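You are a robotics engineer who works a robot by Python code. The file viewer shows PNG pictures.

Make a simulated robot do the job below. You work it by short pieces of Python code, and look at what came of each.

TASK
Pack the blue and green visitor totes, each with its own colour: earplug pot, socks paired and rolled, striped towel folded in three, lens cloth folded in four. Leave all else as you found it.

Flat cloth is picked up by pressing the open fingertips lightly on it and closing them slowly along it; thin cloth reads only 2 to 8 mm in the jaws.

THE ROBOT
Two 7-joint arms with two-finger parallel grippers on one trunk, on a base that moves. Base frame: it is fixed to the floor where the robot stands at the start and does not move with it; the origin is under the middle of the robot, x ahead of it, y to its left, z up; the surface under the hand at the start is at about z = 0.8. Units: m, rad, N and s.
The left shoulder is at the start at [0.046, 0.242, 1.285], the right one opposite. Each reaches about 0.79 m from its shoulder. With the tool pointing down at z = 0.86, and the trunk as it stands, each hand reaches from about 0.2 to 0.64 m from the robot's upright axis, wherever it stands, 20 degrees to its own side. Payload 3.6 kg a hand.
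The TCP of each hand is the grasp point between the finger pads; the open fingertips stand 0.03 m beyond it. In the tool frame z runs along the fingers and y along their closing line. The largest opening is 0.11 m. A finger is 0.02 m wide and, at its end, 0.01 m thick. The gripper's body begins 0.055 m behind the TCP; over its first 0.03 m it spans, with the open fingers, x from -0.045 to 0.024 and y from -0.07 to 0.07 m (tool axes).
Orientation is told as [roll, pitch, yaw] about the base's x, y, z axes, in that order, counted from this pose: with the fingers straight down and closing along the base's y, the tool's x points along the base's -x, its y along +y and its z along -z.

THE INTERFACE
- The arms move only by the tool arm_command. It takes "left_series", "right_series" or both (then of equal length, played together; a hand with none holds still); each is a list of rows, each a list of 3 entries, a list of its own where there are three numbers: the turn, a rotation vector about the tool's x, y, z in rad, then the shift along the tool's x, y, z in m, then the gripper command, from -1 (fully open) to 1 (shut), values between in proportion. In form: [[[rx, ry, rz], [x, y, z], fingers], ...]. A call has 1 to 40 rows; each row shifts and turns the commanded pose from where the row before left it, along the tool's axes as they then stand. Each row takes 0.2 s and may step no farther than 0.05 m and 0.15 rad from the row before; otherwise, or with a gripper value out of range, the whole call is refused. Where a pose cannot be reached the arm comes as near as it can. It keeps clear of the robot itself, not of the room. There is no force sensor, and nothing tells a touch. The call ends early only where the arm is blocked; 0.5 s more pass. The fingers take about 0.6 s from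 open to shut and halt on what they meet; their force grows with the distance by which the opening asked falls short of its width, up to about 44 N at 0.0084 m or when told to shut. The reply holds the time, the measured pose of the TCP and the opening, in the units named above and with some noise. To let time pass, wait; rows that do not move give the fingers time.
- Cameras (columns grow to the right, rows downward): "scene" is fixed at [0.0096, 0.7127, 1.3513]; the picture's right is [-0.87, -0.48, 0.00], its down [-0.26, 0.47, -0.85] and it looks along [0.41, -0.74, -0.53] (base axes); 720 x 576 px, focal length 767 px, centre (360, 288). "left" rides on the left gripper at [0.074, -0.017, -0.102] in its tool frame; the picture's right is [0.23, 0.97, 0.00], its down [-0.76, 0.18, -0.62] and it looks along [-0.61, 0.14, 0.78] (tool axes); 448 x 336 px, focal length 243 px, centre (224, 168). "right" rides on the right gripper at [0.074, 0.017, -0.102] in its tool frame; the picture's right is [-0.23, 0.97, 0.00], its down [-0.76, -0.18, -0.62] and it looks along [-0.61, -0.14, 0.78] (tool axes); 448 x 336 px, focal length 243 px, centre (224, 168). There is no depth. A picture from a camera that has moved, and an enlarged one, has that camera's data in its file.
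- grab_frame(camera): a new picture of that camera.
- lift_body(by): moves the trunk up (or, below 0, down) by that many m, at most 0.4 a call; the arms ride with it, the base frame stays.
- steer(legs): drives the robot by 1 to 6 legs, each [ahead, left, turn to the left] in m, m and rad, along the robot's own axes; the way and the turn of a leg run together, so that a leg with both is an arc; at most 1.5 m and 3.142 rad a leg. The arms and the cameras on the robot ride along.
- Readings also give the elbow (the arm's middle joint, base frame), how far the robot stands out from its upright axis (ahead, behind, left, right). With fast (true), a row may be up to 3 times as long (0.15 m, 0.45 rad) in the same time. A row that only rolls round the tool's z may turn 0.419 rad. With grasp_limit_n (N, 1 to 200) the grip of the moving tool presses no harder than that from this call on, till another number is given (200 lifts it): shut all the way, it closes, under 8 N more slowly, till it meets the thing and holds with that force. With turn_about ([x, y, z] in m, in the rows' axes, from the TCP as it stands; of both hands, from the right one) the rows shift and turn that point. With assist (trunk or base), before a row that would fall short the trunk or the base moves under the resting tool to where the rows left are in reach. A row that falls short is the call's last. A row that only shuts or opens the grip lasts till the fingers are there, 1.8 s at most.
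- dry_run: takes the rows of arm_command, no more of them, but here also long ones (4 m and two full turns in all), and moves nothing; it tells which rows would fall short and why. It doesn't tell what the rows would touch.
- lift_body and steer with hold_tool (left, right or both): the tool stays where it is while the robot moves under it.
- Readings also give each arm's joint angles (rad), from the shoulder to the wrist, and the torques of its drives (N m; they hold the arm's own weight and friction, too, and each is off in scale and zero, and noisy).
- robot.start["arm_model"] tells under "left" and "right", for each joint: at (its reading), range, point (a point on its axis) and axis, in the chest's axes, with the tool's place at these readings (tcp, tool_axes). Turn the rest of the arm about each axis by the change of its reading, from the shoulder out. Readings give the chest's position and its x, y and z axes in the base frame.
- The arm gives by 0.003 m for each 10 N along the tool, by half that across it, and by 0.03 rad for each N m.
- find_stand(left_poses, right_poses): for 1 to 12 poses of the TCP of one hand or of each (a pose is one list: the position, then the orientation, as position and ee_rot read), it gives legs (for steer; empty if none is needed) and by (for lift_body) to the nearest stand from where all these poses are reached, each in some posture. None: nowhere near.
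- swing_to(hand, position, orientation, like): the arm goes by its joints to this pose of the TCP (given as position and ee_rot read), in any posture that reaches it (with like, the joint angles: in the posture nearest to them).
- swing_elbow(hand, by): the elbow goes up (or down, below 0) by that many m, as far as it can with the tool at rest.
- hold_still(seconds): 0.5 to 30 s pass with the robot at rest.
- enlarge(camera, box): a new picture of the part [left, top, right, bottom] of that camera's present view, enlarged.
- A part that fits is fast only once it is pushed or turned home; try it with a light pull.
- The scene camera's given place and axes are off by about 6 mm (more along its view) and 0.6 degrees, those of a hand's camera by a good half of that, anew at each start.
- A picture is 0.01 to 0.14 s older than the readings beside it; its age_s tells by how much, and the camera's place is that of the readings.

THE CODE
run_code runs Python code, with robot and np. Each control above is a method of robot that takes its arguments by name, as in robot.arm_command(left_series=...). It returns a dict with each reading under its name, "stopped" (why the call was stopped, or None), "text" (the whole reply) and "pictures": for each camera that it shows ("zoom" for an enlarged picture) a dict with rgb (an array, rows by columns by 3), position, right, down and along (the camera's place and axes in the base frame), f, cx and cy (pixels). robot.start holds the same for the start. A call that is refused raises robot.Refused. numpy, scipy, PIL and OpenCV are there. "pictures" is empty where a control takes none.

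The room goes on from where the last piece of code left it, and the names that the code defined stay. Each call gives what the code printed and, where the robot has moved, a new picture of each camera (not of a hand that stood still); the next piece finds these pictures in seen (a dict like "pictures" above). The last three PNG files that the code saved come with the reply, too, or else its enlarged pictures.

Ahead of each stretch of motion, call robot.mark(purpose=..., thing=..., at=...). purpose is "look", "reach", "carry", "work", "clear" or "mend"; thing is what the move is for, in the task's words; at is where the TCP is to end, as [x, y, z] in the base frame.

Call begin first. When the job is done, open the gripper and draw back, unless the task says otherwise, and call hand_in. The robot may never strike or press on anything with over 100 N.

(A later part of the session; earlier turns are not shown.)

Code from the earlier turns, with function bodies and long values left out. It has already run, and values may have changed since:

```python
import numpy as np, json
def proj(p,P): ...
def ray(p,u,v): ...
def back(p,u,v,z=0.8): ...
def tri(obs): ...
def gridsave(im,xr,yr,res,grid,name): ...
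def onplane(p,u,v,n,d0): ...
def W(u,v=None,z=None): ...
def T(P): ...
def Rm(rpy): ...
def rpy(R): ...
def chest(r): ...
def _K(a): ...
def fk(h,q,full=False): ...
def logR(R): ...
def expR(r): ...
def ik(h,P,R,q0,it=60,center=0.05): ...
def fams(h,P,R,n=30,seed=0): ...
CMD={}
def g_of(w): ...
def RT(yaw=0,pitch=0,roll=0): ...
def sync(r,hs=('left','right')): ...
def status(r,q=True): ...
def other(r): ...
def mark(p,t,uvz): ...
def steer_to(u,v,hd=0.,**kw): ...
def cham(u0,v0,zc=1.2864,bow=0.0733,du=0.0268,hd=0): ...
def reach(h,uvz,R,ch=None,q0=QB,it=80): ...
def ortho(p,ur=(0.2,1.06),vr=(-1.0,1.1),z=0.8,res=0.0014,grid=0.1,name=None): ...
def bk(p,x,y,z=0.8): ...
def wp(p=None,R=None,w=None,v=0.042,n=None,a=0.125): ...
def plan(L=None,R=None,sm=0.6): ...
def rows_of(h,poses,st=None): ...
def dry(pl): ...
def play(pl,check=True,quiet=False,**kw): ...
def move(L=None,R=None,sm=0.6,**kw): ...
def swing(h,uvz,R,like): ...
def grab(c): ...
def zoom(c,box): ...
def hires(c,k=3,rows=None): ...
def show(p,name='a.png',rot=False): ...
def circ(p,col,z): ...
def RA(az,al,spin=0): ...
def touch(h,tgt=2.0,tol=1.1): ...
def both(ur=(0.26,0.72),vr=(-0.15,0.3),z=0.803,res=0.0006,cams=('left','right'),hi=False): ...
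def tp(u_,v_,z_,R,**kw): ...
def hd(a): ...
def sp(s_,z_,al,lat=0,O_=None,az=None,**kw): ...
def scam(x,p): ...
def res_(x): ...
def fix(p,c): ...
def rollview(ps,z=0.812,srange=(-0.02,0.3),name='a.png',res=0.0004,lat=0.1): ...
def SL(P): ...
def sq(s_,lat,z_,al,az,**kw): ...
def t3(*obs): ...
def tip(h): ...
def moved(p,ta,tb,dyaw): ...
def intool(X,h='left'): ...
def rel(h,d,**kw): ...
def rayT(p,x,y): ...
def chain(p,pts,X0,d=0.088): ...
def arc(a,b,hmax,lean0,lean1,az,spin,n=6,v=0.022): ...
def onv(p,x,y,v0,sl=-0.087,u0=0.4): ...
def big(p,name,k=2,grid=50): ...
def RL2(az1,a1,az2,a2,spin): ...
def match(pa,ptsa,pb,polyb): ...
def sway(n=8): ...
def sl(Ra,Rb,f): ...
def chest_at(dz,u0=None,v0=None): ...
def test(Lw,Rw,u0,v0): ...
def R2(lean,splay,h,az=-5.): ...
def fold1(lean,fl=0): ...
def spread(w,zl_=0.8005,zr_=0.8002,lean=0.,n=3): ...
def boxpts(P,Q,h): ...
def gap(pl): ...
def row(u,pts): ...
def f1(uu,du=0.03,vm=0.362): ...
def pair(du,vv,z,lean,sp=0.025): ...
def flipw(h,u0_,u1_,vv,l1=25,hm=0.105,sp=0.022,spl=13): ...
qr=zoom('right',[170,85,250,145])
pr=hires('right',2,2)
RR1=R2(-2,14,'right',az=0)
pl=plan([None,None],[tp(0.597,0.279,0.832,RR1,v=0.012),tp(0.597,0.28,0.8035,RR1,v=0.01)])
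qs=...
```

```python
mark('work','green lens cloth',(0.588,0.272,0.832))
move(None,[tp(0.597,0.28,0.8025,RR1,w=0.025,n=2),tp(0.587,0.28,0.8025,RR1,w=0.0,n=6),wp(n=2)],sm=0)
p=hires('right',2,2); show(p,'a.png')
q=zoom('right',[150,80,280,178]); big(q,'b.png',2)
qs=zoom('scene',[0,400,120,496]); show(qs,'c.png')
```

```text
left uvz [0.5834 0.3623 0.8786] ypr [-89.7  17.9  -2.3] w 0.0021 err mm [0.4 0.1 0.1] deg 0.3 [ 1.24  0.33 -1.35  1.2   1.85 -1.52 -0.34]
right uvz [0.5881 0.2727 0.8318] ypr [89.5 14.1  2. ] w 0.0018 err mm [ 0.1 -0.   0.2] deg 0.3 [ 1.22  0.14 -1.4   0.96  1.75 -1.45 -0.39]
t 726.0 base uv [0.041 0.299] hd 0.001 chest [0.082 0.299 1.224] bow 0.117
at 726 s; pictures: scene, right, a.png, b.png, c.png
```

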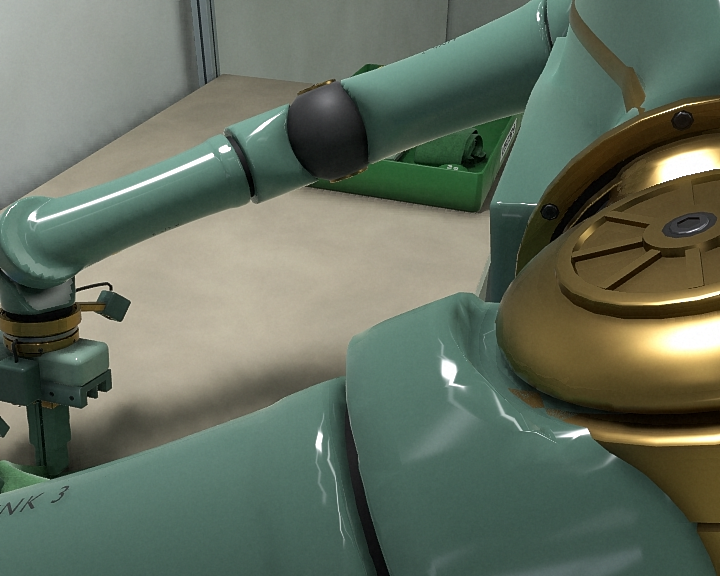

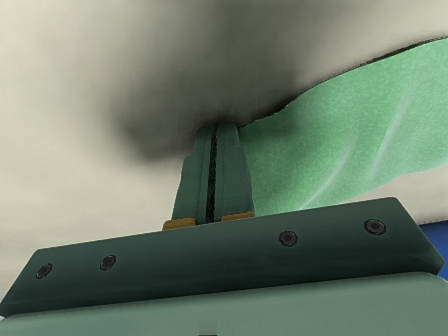

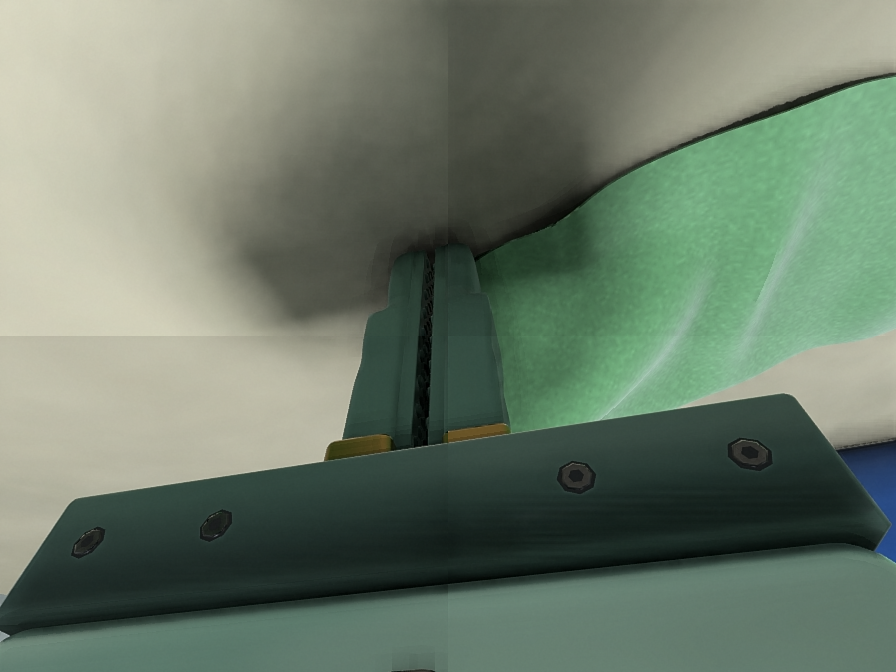

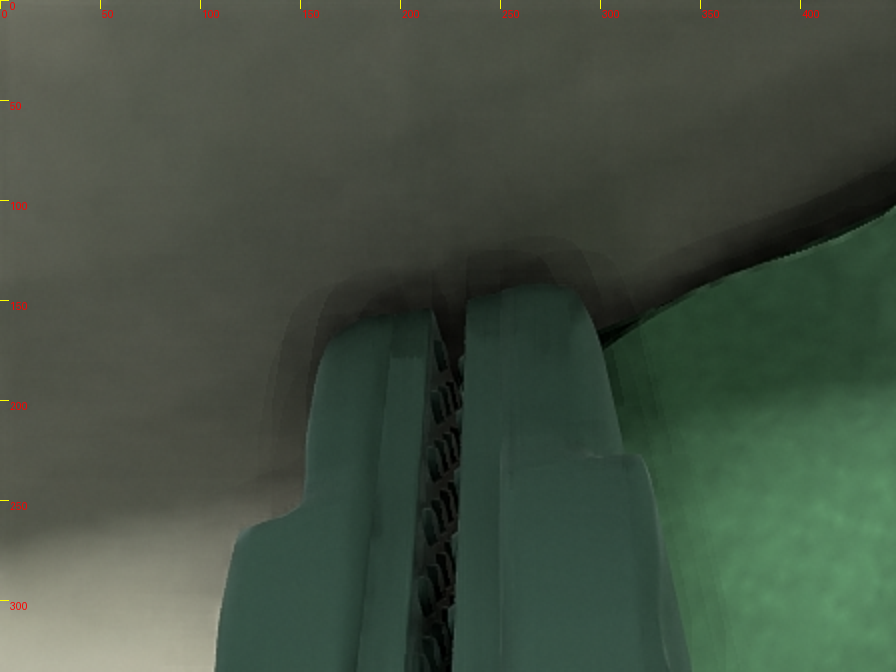

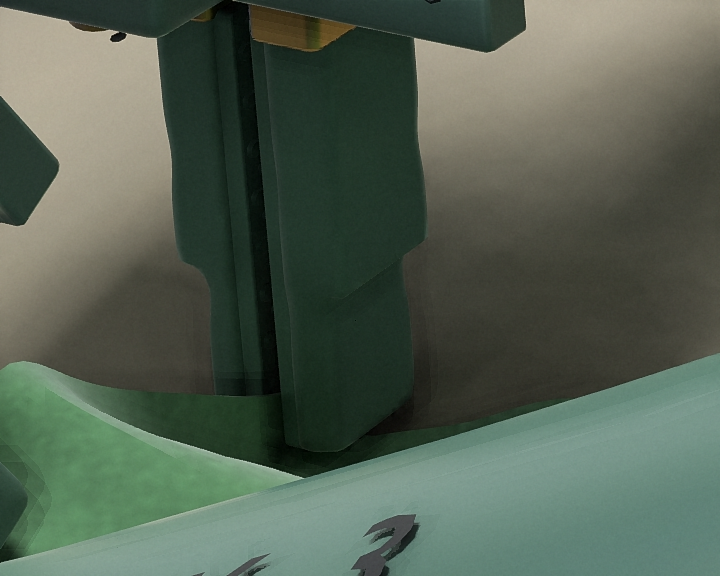

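```python
mark('work','green lens cloth',(0.57,0.25,0.89))
move([None,tp(0.568,0.353,0.862,R2(0,15,'left',az=0),v=0.015)],[tp(0.586,0.272,0.825,RR1,v=0.012),tp(0.568,0.259,0.862,R2(0,13,'right',az=0),v=0.015)])
p=hires('right',2,2); show(p,'a.png')
q=zoom('right',[150,60,310,180]); big(q,'b.png',2)
qs=zoom('scene',[0,360,160,488]); show(qs,'c.png')
```

```text
left uvz [0.5683 0.3614 0.8906] ypr [-90.1  15.2  -0.2] w 0.0021 err mm [ 0.3  0.6 -0.4] deg 0.3 [ 1.27  0.37 -1.38  1.34  1.8  -1.54 -0.21]
right uvz [0.5679 0.2525 0.8909] ypr [90.1 13.2  0.1] w 0.0016 err mm [-0.1  0.3 -0.3] deg 0.2 [ 1.31  0.32 -1.45  1.31  1.81 -1.53 -0.17]
t 727.9 base uv [0.041 0.299] hd 0.001 chest [0.082 0.299 1.224] bow 0.117
at 728 s; pictures: scene, right, left, a.png, b.png, c.png
```

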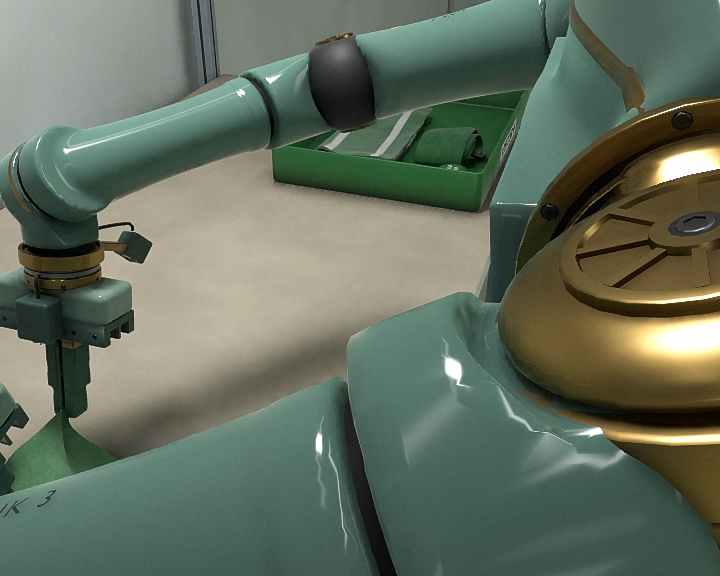

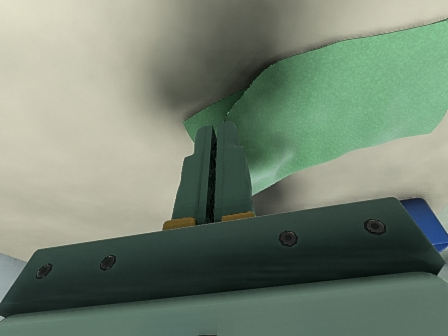

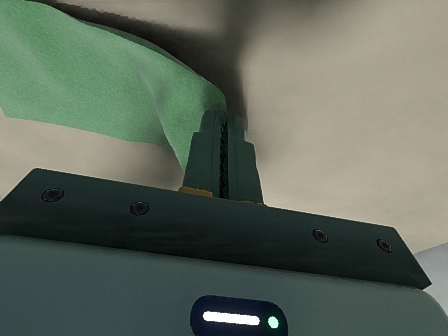

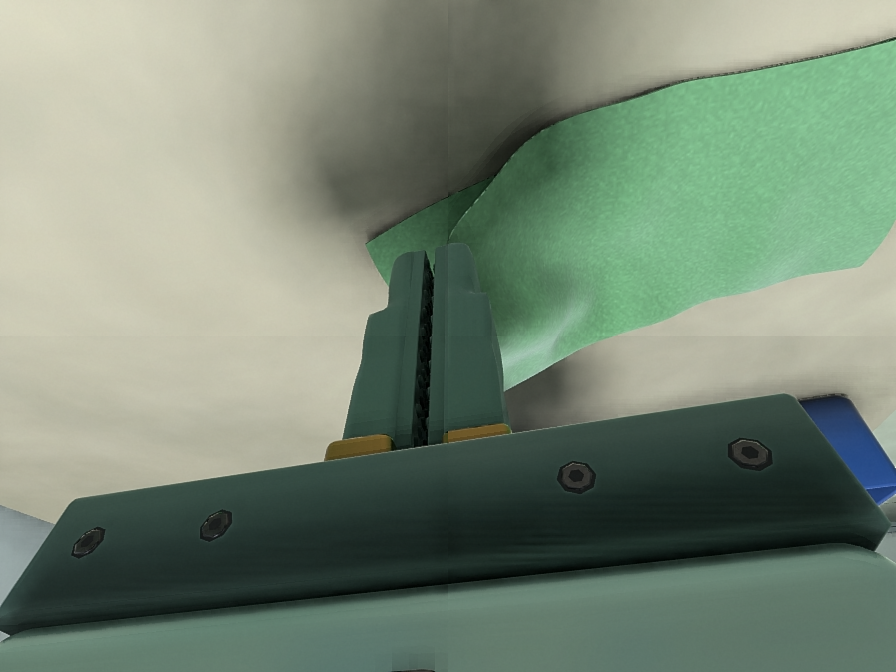

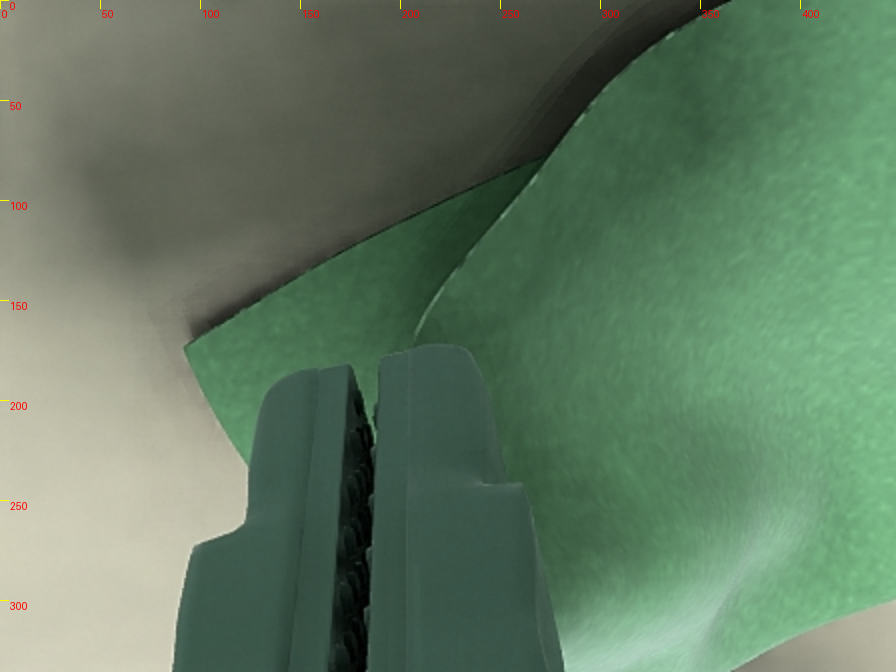

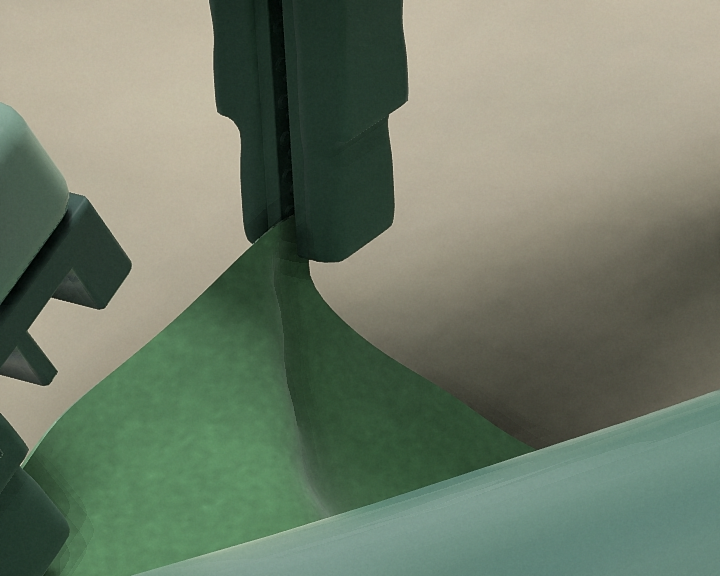

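```python
mark('work','green lens cloth',(0.462,0.36,0.935))
L=[tp(0.535,0.353,0.897,R2(4,10,'left',az=0),v=0.02),tp(0.495,0.353,0.912,R2(11,7,'left',az=0),v=0.02),tp(0.46,0.353,0.906,R2(18,6,'left',az=0),v=0.02)]
R=[tp(0.535,0.256,0.902,R2(4,14,'right',az=0),v=0.02),tp(0.492,0.254,0.918,R2(11,16,'right',az=0),v=0.02),tp(0.453,0.254,0.912,R2(18,17,'right',az=0),v=0.02)]
pl=plan(L,R);print(gap(pl))
if gap(pl).min()>0.011:
    play(pl)
    p=hires('right',2,2); show(p,'a.png')
    p=hires('left',2,2); show(p,'b.png')
    qs=zoom('scene',[0,330,300,570]); show(qs,'c.png')
```

```text
[0.031 0.028 0.027 0.026 0.026 0.026 0.026 0.026 0.026]
left uvz [0.4498 0.3556 0.9351] ypr [-91.1   6.2  18.1] w 0.0021 err mm [-1.  -0.5  0.7] deg 0.4 [ 1.37  0.5  -1.61  2.1   1.45 -1.75  0.6 ]
right uvz [0.4431 0.2468 0.9393] ypr [ 93.   17.1 -18.8] w 0.0016 err mm [-0.8  1.4  0.1] deg 0.5 [ 1.29  0.61 -1.54  2.17  1.31 -1.53  0.48]
t 730.1 base uv [0.041 0.299] hd 0.001 chest [0.082 0.299 1.224] bow 0.116
at 730 s; pictures: scene, right, left, a.png, b.png, c.png
```

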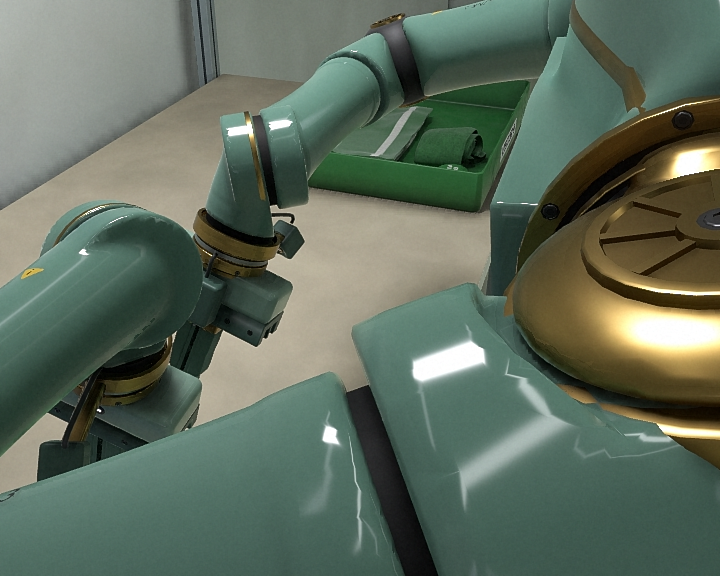

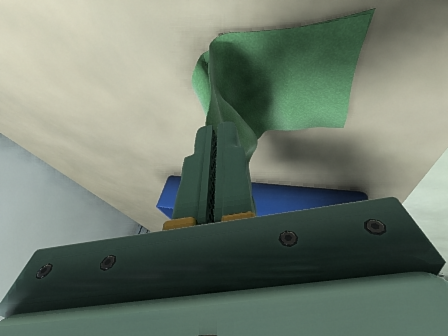

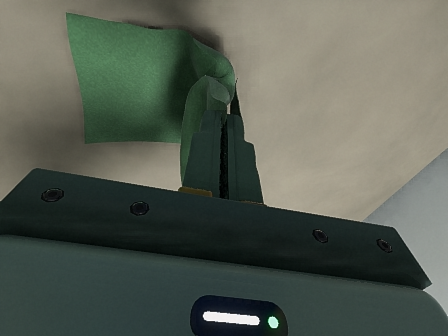

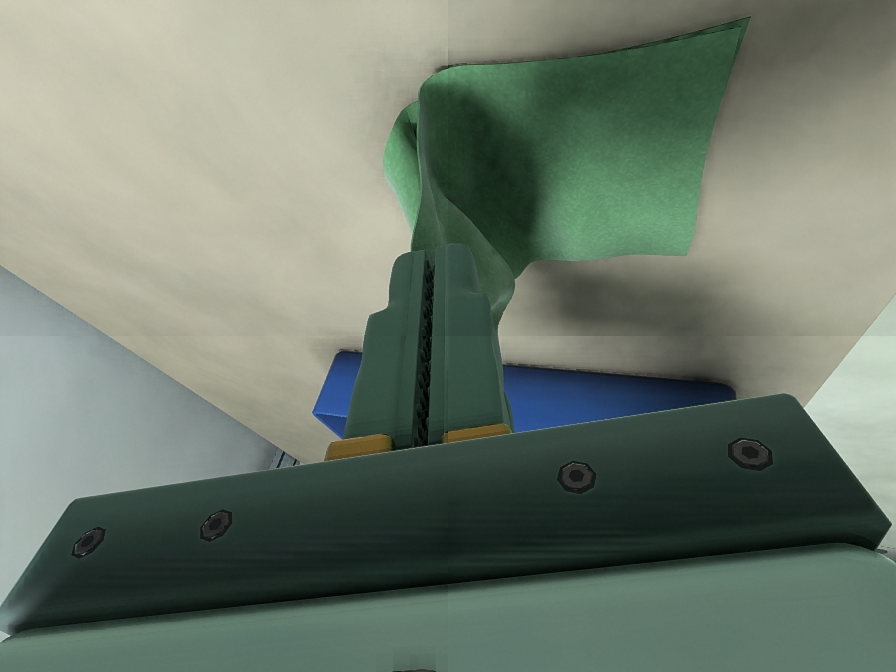

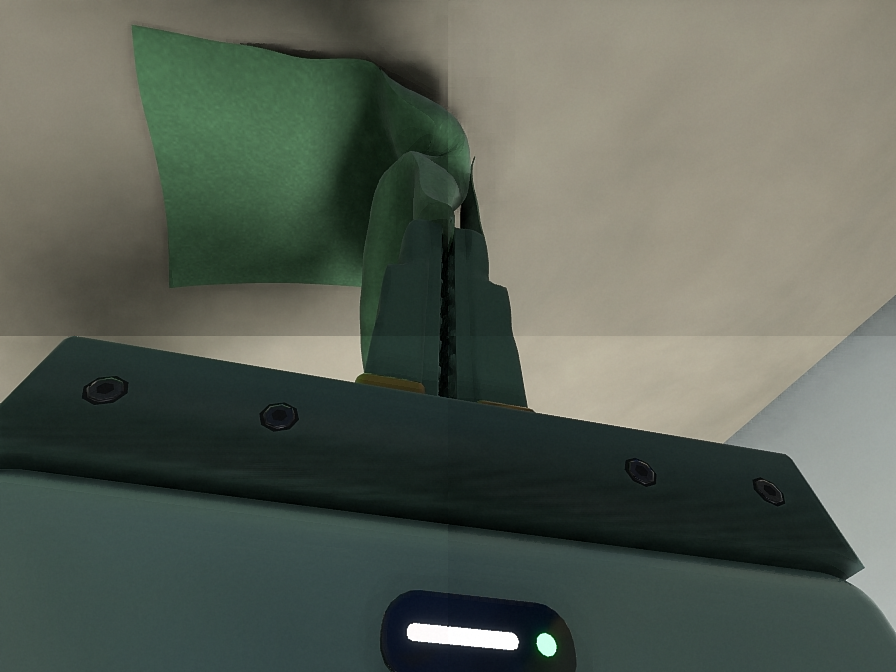

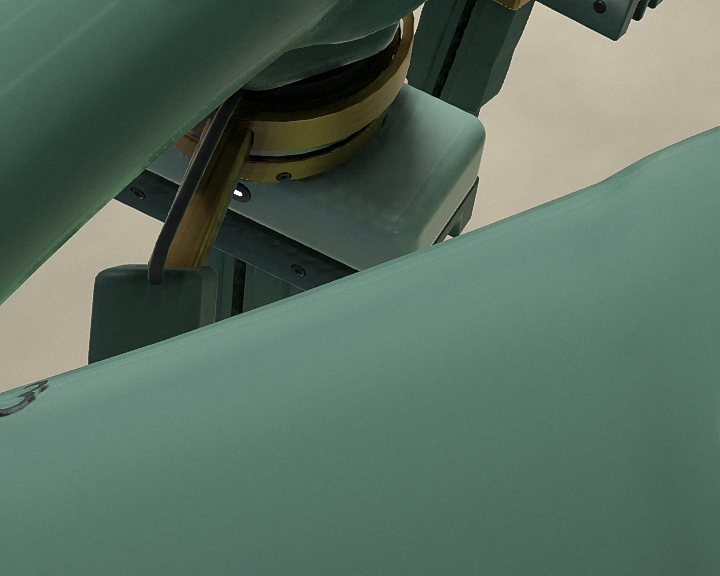

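```python
pr=grab('right');pl_=grab('left')
print('right cam: open',bk(pr,374.5,8.5,0.801),bk(pr,372,12.5,0.801),'closed',bk(pr,344,127.5,0.802))
print('left cam: closed',bk(pl_,66.5,13,0.802),'open',bk(pl_,85,143.5,0.801))
ortho(hires('right',2,2),(0.30,0.60),(0.20,0.44),z=0.802,res=0.0004,grid=0.02,name='a.png')
ortho(hires('left',2,2),(0.30,0.60),(0.20,0.44),z=0.802,res=0.0004,grid=0.02,name='b.png')
q=zoom('left',[160,20,280,130]); big(q,'c.png',2)
```

```text
right cam: open [0.3632 0.2496 0.801 ] [0.3642 0.2521 0.801 ] closed [0.3672 0.3721 0.802 ]
left cam: closed [0.3666 0.3695 0.802 ] open [0.3618 0.2466 0.801 ]
at 730 s; pictures: a.png, b.png, c.png
```

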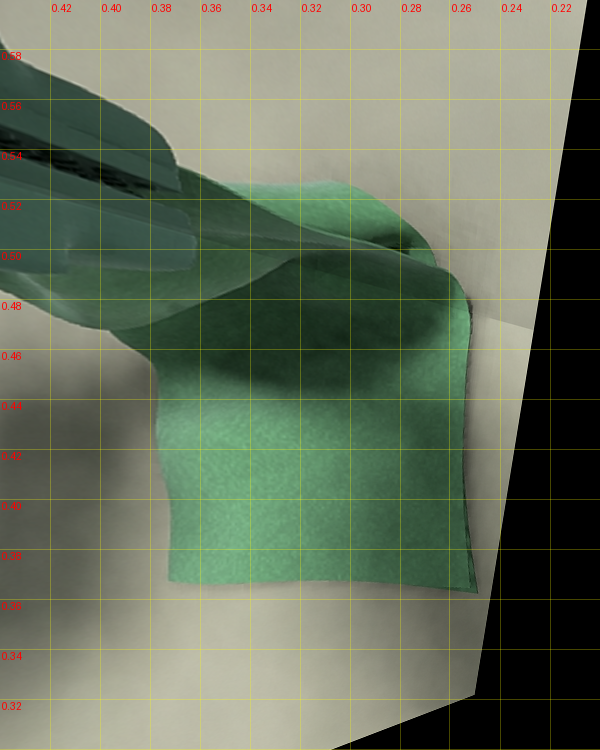

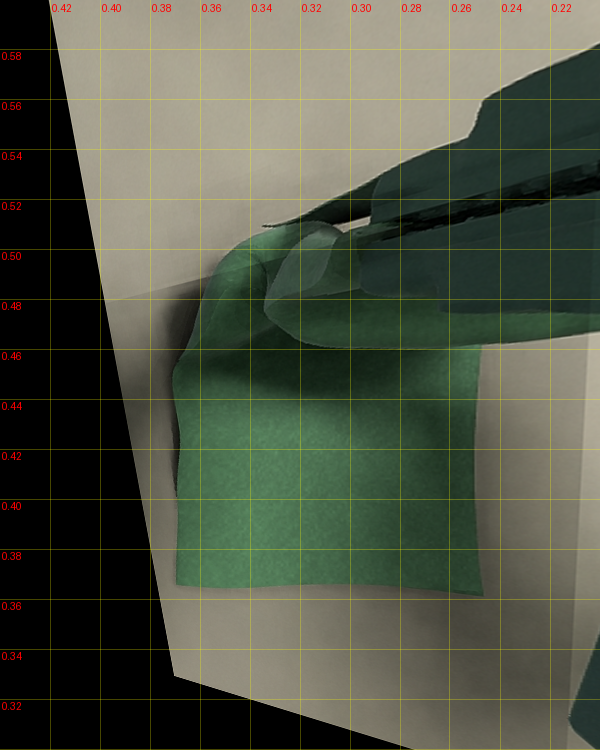

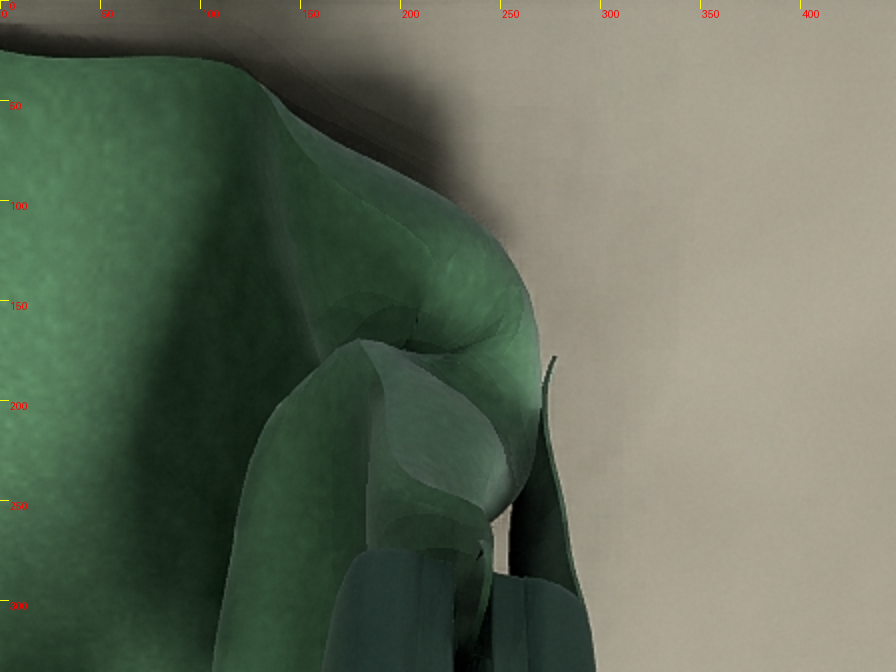

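```python
mark('work','green lens cloth',(0.367,0.36,0.84))
RLe=R2(28,7,'left',az=0);RRe=R2(28,16,'right',az=0)
L=[tp(0.418,0.354,0.888,R2(23,6,'left',az=0),v=0.02),tp(0.39,0.355,0.853,R2(27,7,'left',az=0),v=0.02),tp(0.381,0.355,0.815,RLe,v=0.015)]
R=[tp(0.41,0.253,0.892,R2(23,17,'right',az=0),v=0.02),tp(0.381,0.253,0.855,R2(27,16,'right',az=0),v=0.02),tp(0.371,0.253,0.815,RRe,v=0.015)]
pl=plan(L,R);print(gap(pl))
if gap(pl).min()>0.011:
    play(pl)
    p=hires('right',2,2); show(p,'a.png')
    p=hires('left',2,2); show(p,'b.png')
```

```text
[0.026 0.026 0.026 0.026 0.025 0.025 0.025 0.025 0.025]
left uvz [0.3654 0.3568 0.8427] ypr [-91.9   7.   28.1] w 0.0021 err mm [-1.5 -1.7  1.4] deg 0.4 [ 1.12  0.48 -1.88  2.23  0.89 -1.82  0.92]
right uvz [0.3564 0.2469 0.8406] ypr [ 94.2  15.8 -29.1] w 0.0016 err mm [-0.7  1.9  0.2] deg 0.6 [ 0.97  0.58 -1.78  2.26  0.66 -1.63  0.76]
t 732.3 base uv [0.041 0.299] hd 0.001 chest [0.082 0.299 1.223] bow 0.117
at 732 s; pictures: scene, right, left, a.png, b.png
```

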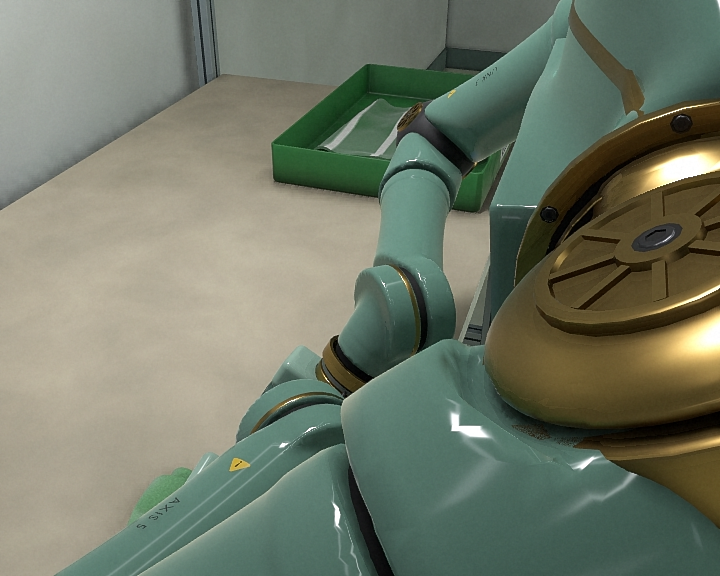

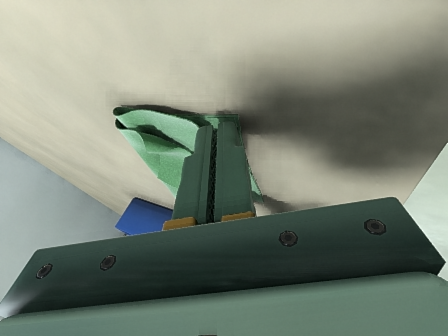

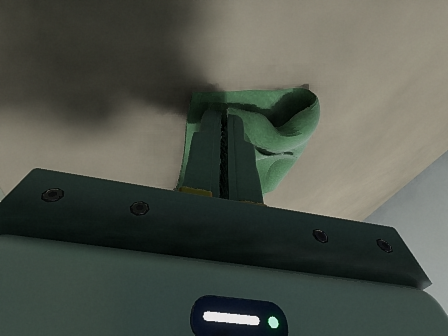

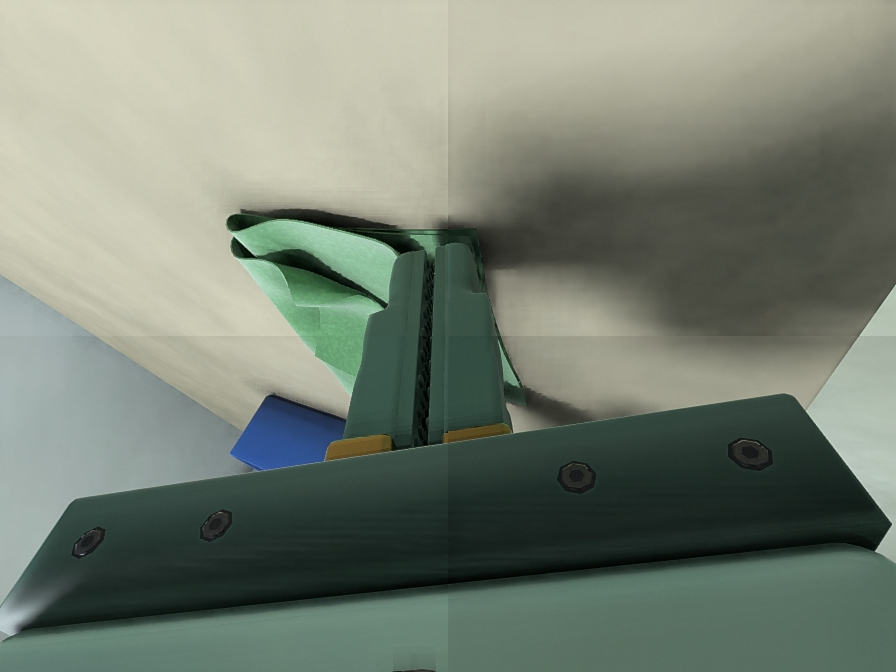

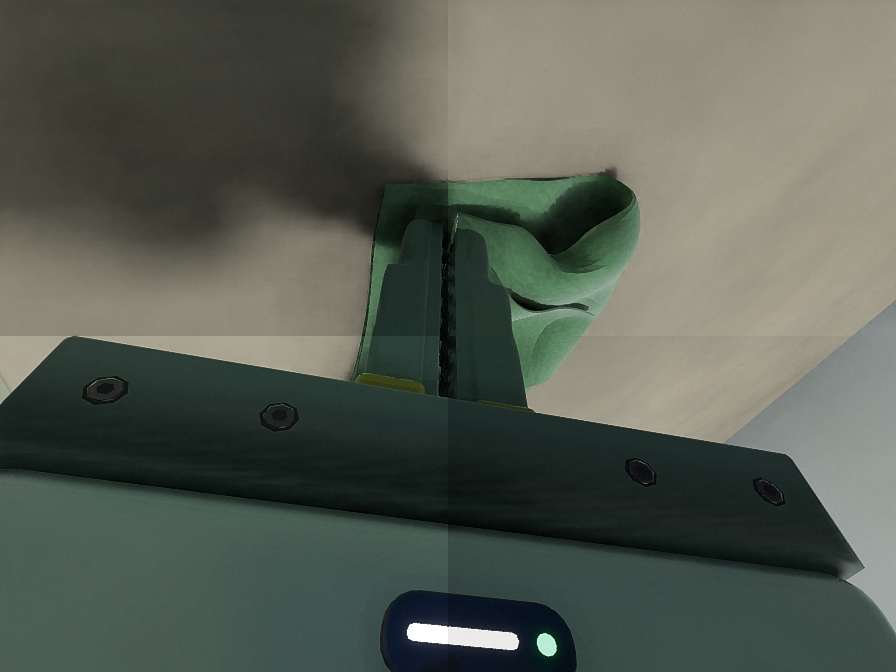

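```python
mark('mend','green lens cloth',(0.43,0.235,0.92))
R=[wp(w=0.016,n=3),wp(n=1),tp(0.355,0.252,0.83,RRe,v=0.012),tp(0.37,0.245,0.875,R2(16,16,'right',az=0),v=0.03),tp(0.43,0.245,0.895,R2(0,14,'right',az=0),v=0.03)]
pl=plan([None]*5,R);print(gap(pl))
if gap(pl).min()>0.011:
    play({'right':pl['right']})
    pr=hires('right',3,2); show(pr,'a.png')
    ortho(pr,(0.32,0.54),(0.20,0.42),z=0.806,res=0.00025,grid=0.02,name='b.png')
    q=zoom('left',[160,60,340,195]); big(q,'c.png',2)
```

```text
[0.025 0.025 0.025 0.025 0.026 0.033 0.029 0.038 0.044 0.045 0.048 0.046]
left uvz [0.3668 0.3584 0.8412] ypr [-91.7   6.6  28. ] w 0.0021 err mm [-0.2 -0.1 -0.1] deg 0.2 [ 1.12  0.48 -1.88  2.22  0.89 -1.82  0.91]
right uvz [0.4291 0.238  0.9229] ypr [90.1 13.9 -0.1] w 0.0164 err mm [-0.9  0.3 -1.2] deg 0.1 [ 1.32  0.58 -1.54  2.01  1.72 -1.56  0.31]
t 736.4 base uv [0.041 0.299] hd 0.001 chest [0.082 0.299 1.224] bow 0.116
at 736 s; pictures: scene, right, a.png, b.png, c.png
```

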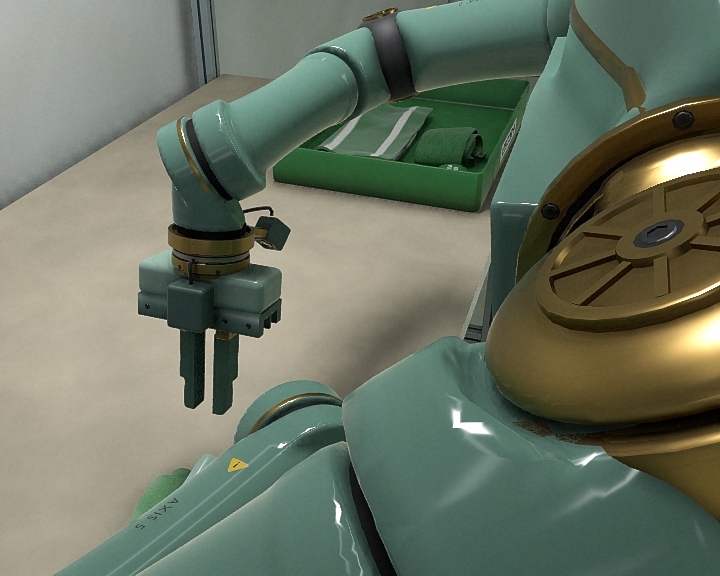

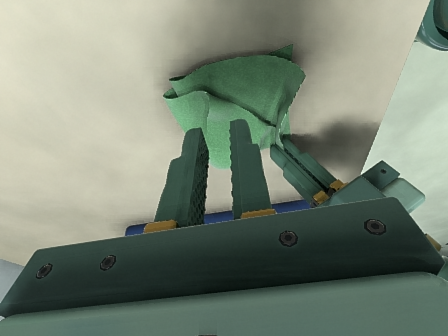

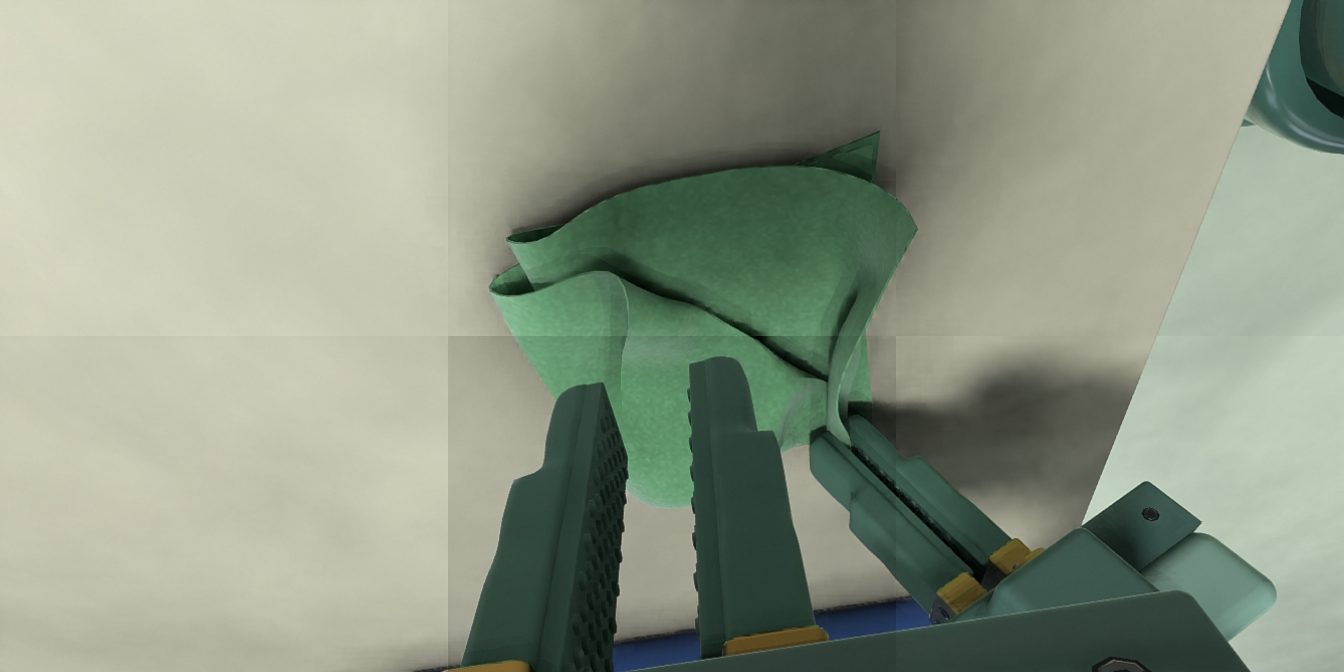

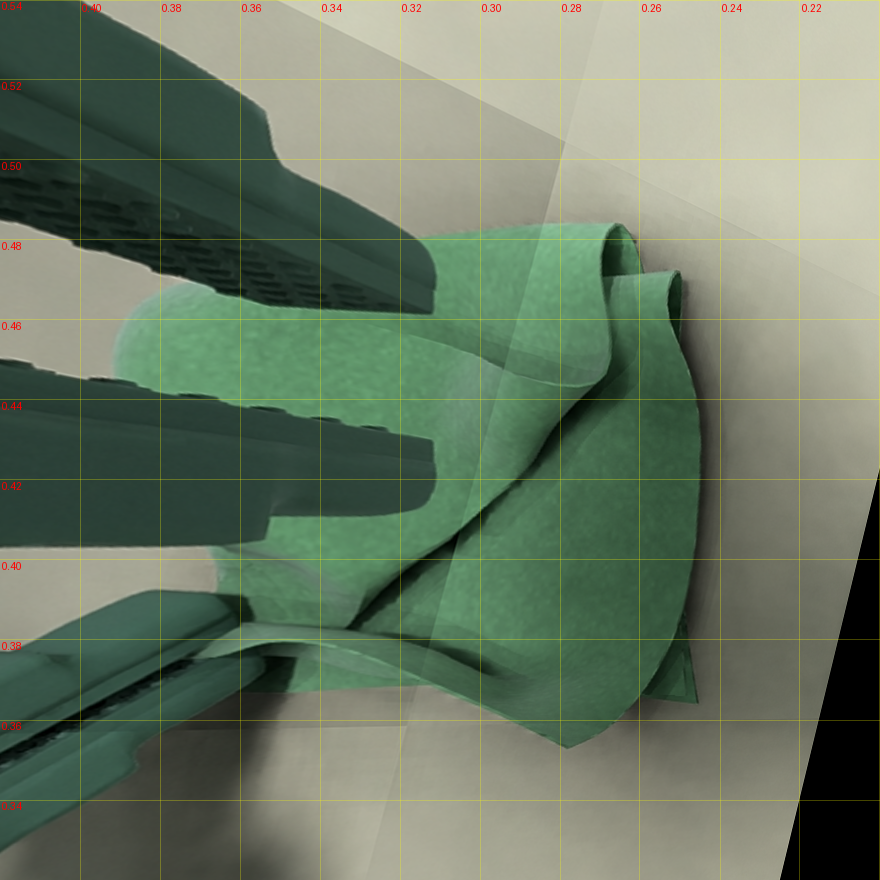

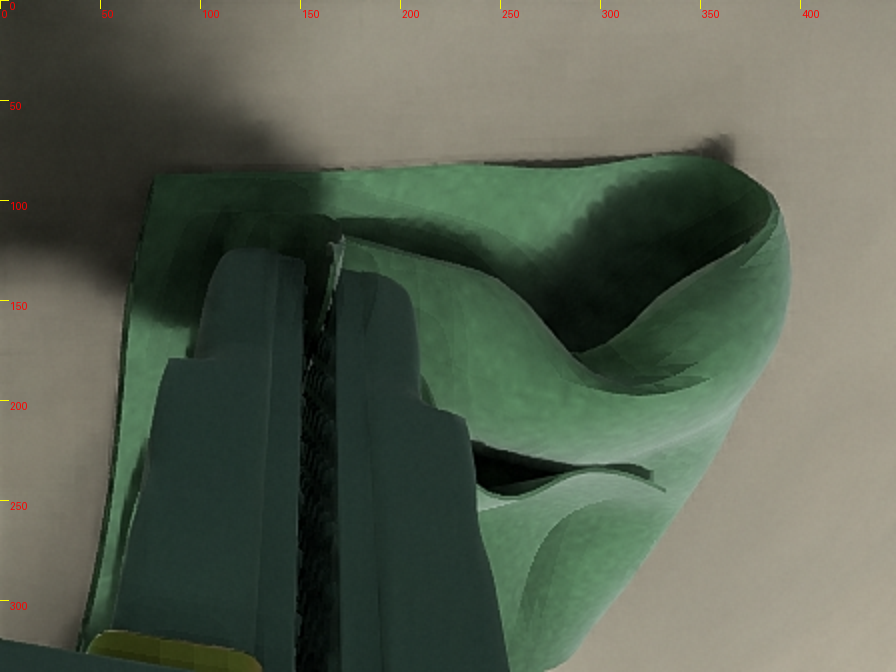

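```python
ql=zoom('left',[230,100,330,175]); big(ql,'a.png',2)
qr=zoom('right',[170,80,290,170]); big(qr,'b.png',2)
pl_=grab('left')
cx,cy=160+333*180/448,60+245*135/336
for z in (0.81,0.82,0.83): print(z,bk(pl_,cx,cy,z),'loop top',bk(pl_,160+385*180/448,60+160*135/336,z),'S top',bk(pl_,160+290*180/448,60+178*135/336,z))
print(T(np.array(pl_['position'])))
```

```text
0.81 [0.4761 0.3047 0.81  ] loop top [0.4749 0.3457 0.81  ] S top [0.4347 0.3422 0.81  ]
0.82 [0.4601 0.3176 0.82  ] loop top [0.459  0.3548 0.82  ] S top [0.4226 0.3516 0.82  ]
0.83 [0.4442 0.3305 0.83  ] loop top [0.4432 0.3638 0.83  ] S top [0.4106 0.361  0.83  ]
[0.306  0.4424 0.9167]
at 736 s; pictures: a.png, b.png
```

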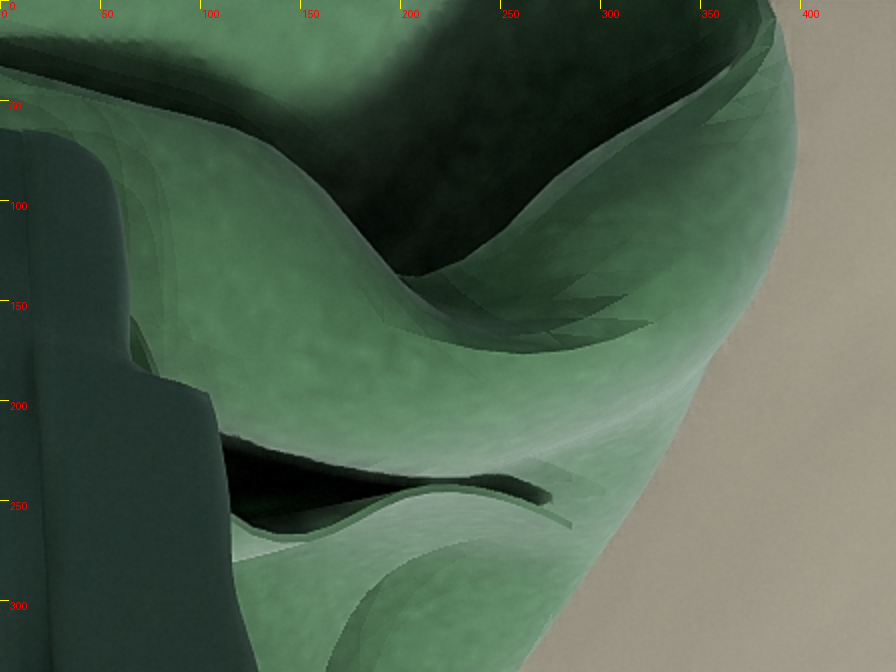

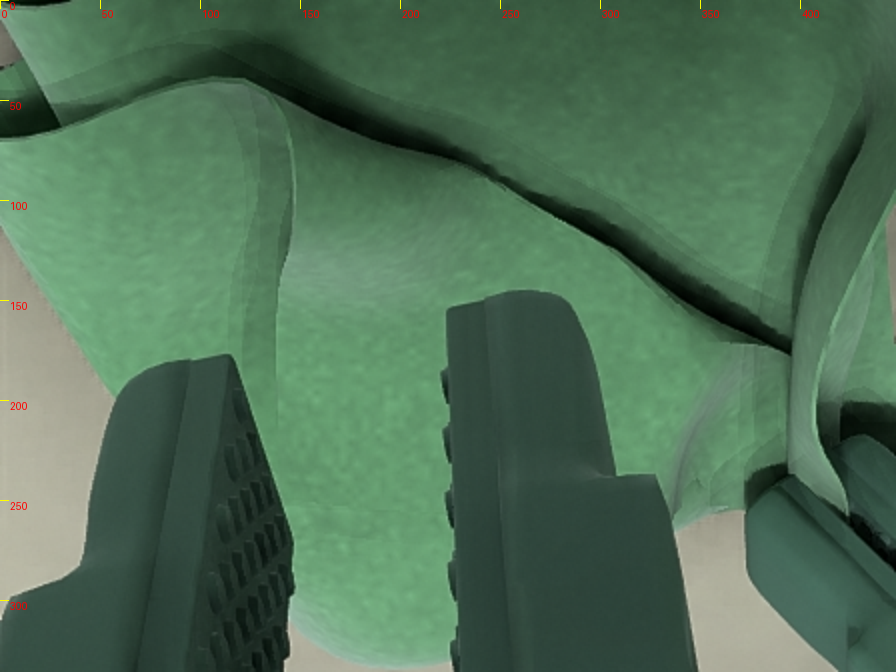

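```python
print(t3((pl_,cx,cy),(grab('right'),207,137.6)))
path=[(0.452,0.352,0.85),(0.452,0.352,0.813),(0.44,0.318,0.813),(0.42,0.288,0.812),(0.39,0.262,0.811),(0.365,0.243,0.811)]
res=[]
for az in (0,20,40):
  for ln in (-10,-20,-28):
    for spl in (5,15,25):
        Rr=R2(ln,spl,'right',az=az)
        pl=plan([None]*len(path),[tp(*p,Rr,v=0.012) for p in path],sm=0)
        res.append((gap(pl).min(),az,ln,spl))
print(sorted(res,reverse=True))
```

```text
(array([0.4578, 0.3175, 0.8194]), [[-2.5, -0.1], [-1.1, 1.6]])
[(np.float64(0.022), 40, -28, 25), (np.float64(0.02), 40, -20, 25), (np.float64(0.017), 20, -28, 25), (np.float64(0.015), 0, -28, 25), (np.float64(0.011), 20, -20, 25), (np.float64(0.009), 40, -10, 25), (np.float64(0.009), 40, -28, 15), (np.float64(0.009), 20, -10, 25), (np.float64(0.009), 0, -10, 25), (np.float64(0.009), 0, -28, 15), (np.float64(0.008), 20, -28, 15), (np.float64(0.007), 40, -10, 15), (np.float64(0.006), 40, -20, 5), (np.float64(0.006), 20, -10, 15), (np.float64(0.006), 20, -28, 5), (np.float64(0.006), 0, -20, 25), (np.float64(0.005), 20, -20, 5), (np.float64(0.005), 0, -20, 15), (np.float64(0.005), 0, -20, 5), (np.float64(0.005), 0, -28, 5), (np.float64(0.004), 40, -10, 5), (np.float64(0.004), 40, -20, 15), (np.float64(0.004), 40, -28, 5), (np.float64(0.004), 0, -10, 5), (np.float64(0.003), 20, -10, 5), (np.float64(0.003), 20, -20, 15), (np.float64(0.003), 0, -10, 15)]
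at 736 s; pictures: none, as the robot has not moved
```

```python
Rs=R2(-22,25,'right',az=40)
mark('mend','green lens cloth',(0.43,0.29,0.84))
R=[tp(0.455,0.30,0.885,sl(CMD['right'][1],Rs,0.7),w=0.0),tp(0.457,0.35,0.85,Rs,v=0.025),tp(0.453,0.351,0.8155,Rs,v=0.012)]
pl=plan([None]*3,R);print(gap(pl))
if gap(pl).min()>0.014:
    play({'right':pl['right']})
    p=hires('right',2,2); show(p,'a.png')
    q=zoom('left',[160,60,340,195]); big(q,'b.png',2)
```

```text
[0.045 0.043 0.044 0.049 0.05  0.049 0.047 0.045 0.037 0.029 0.023 0.022]
left uvz [0.3668 0.3585 0.8412] ypr [-91.7   6.6  28. ] w 0.0021 err mm [-0.2  0.  -0.1] deg 0.2 [ 1.12  0.48 -1.88  2.22  0.89 -1.82  0.91]
right uvz [0.4681 0.349  0.8397] ypr [125.1  24.4  23.4] w 0.0 err mm [-1.2  0.5 -0.9] deg 0.2 [ 1.22 -0.19 -1.49  0.63  2.3  -2.   -0.81]
t 739.5 base uv [0.041 0.299] hd 0.001 chest [0.082 0.299 1.224] bow 0.116
at 739 s; pictures: scene, right, a.png, b.png
```

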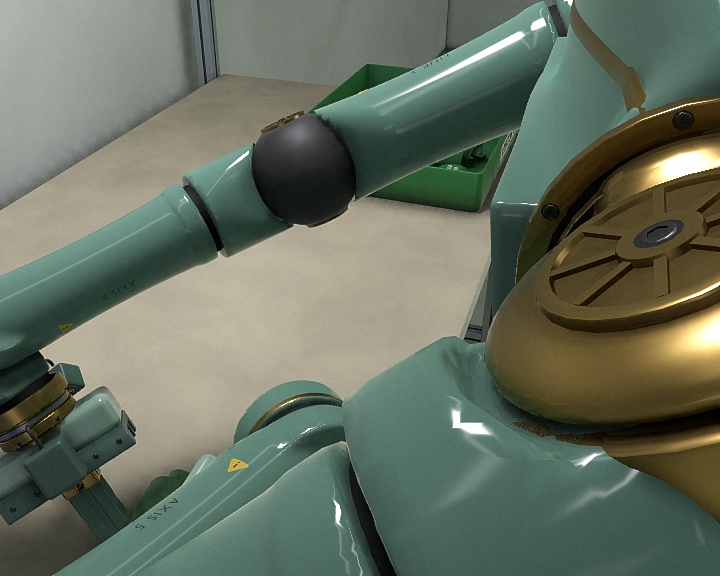

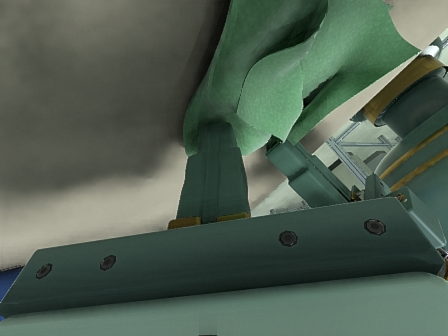

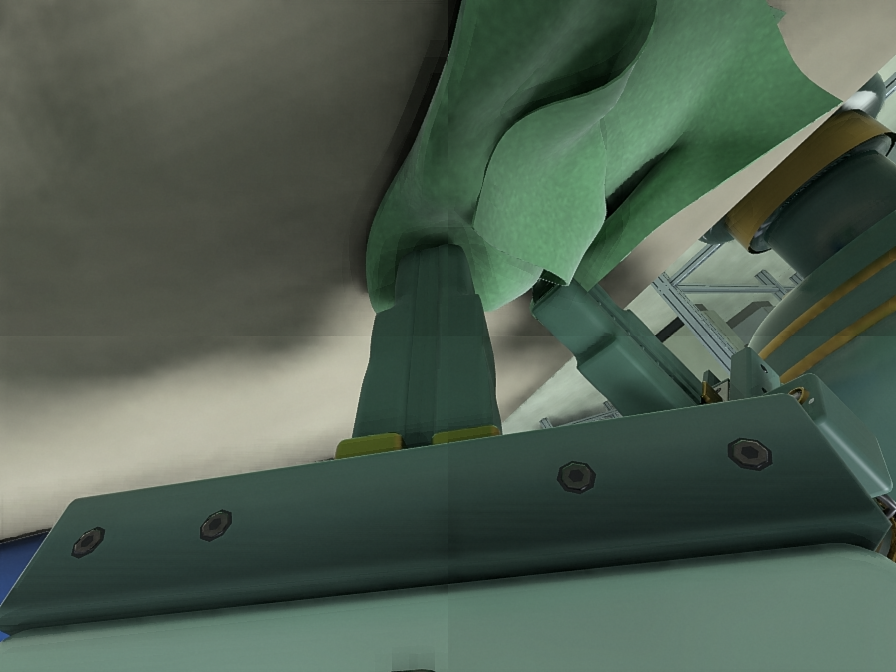

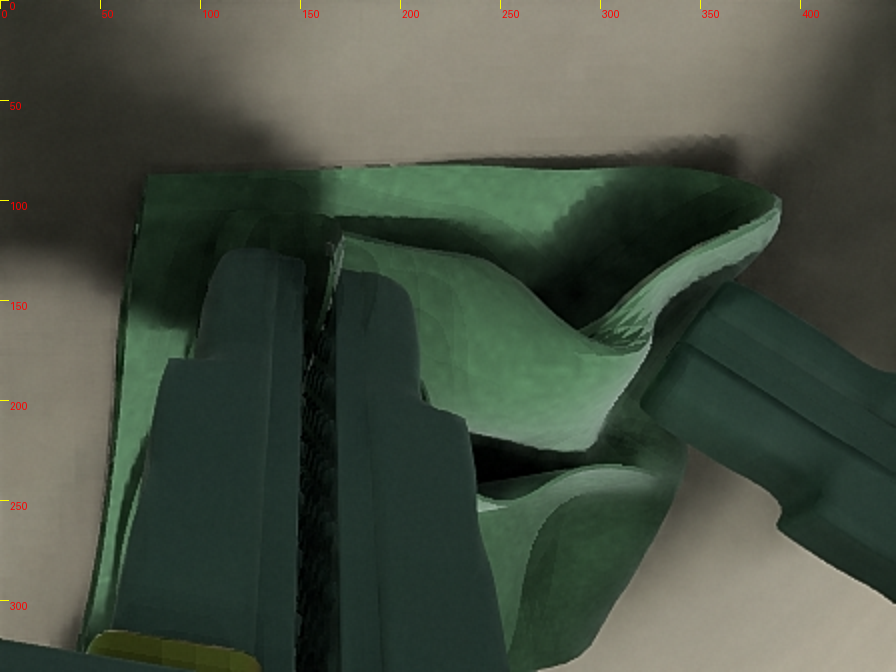

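```python
mark('mend','green lens cloth',(0.44,0.29,0.838))
R=[tp(0.452,0.338,0.8125,Rs,v=0.008),tp(0.445,0.315,0.812,Rs,v=0.01),tp(0.428,0.293,0.812,Rs,v=0.012)]
pl=plan([None]*3,R);print(gap(pl))
if gap(pl).min()>0.014:
    play({'right':pl['right']})
    p=hires('right',2,2); show(p,'a.png')
    q=zoom('left',[160,60,340,195]); big(q,'b.png',2)
```

```text
[0.023 0.027 0.027 0.029 0.033 0.039 0.039 0.039]
left uvz [0.3667 0.3585 0.8413] ypr [-91.7   6.6  28. ] w 0.0021 err mm [-0.3  0.   0. ] deg 0.2 [ 1.12  0.48 -1.88  2.22  0.89 -1.82  0.92]
right uvz [0.4435 0.2908 0.8364] ypr [125.1  24.5  23.4] w 0.0 err mm [-0.8  0.2 -0.7] deg 0.3 [ 1.2   0.11 -1.54  1.09  2.3  -1.92 -0.69]
t 741.5 base uv [0.041 0.299] hd 0.001 chest [0.082 0.299 1.223] bow 0.117
at 742 s; pictures: scene, right, a.png, b.png
```

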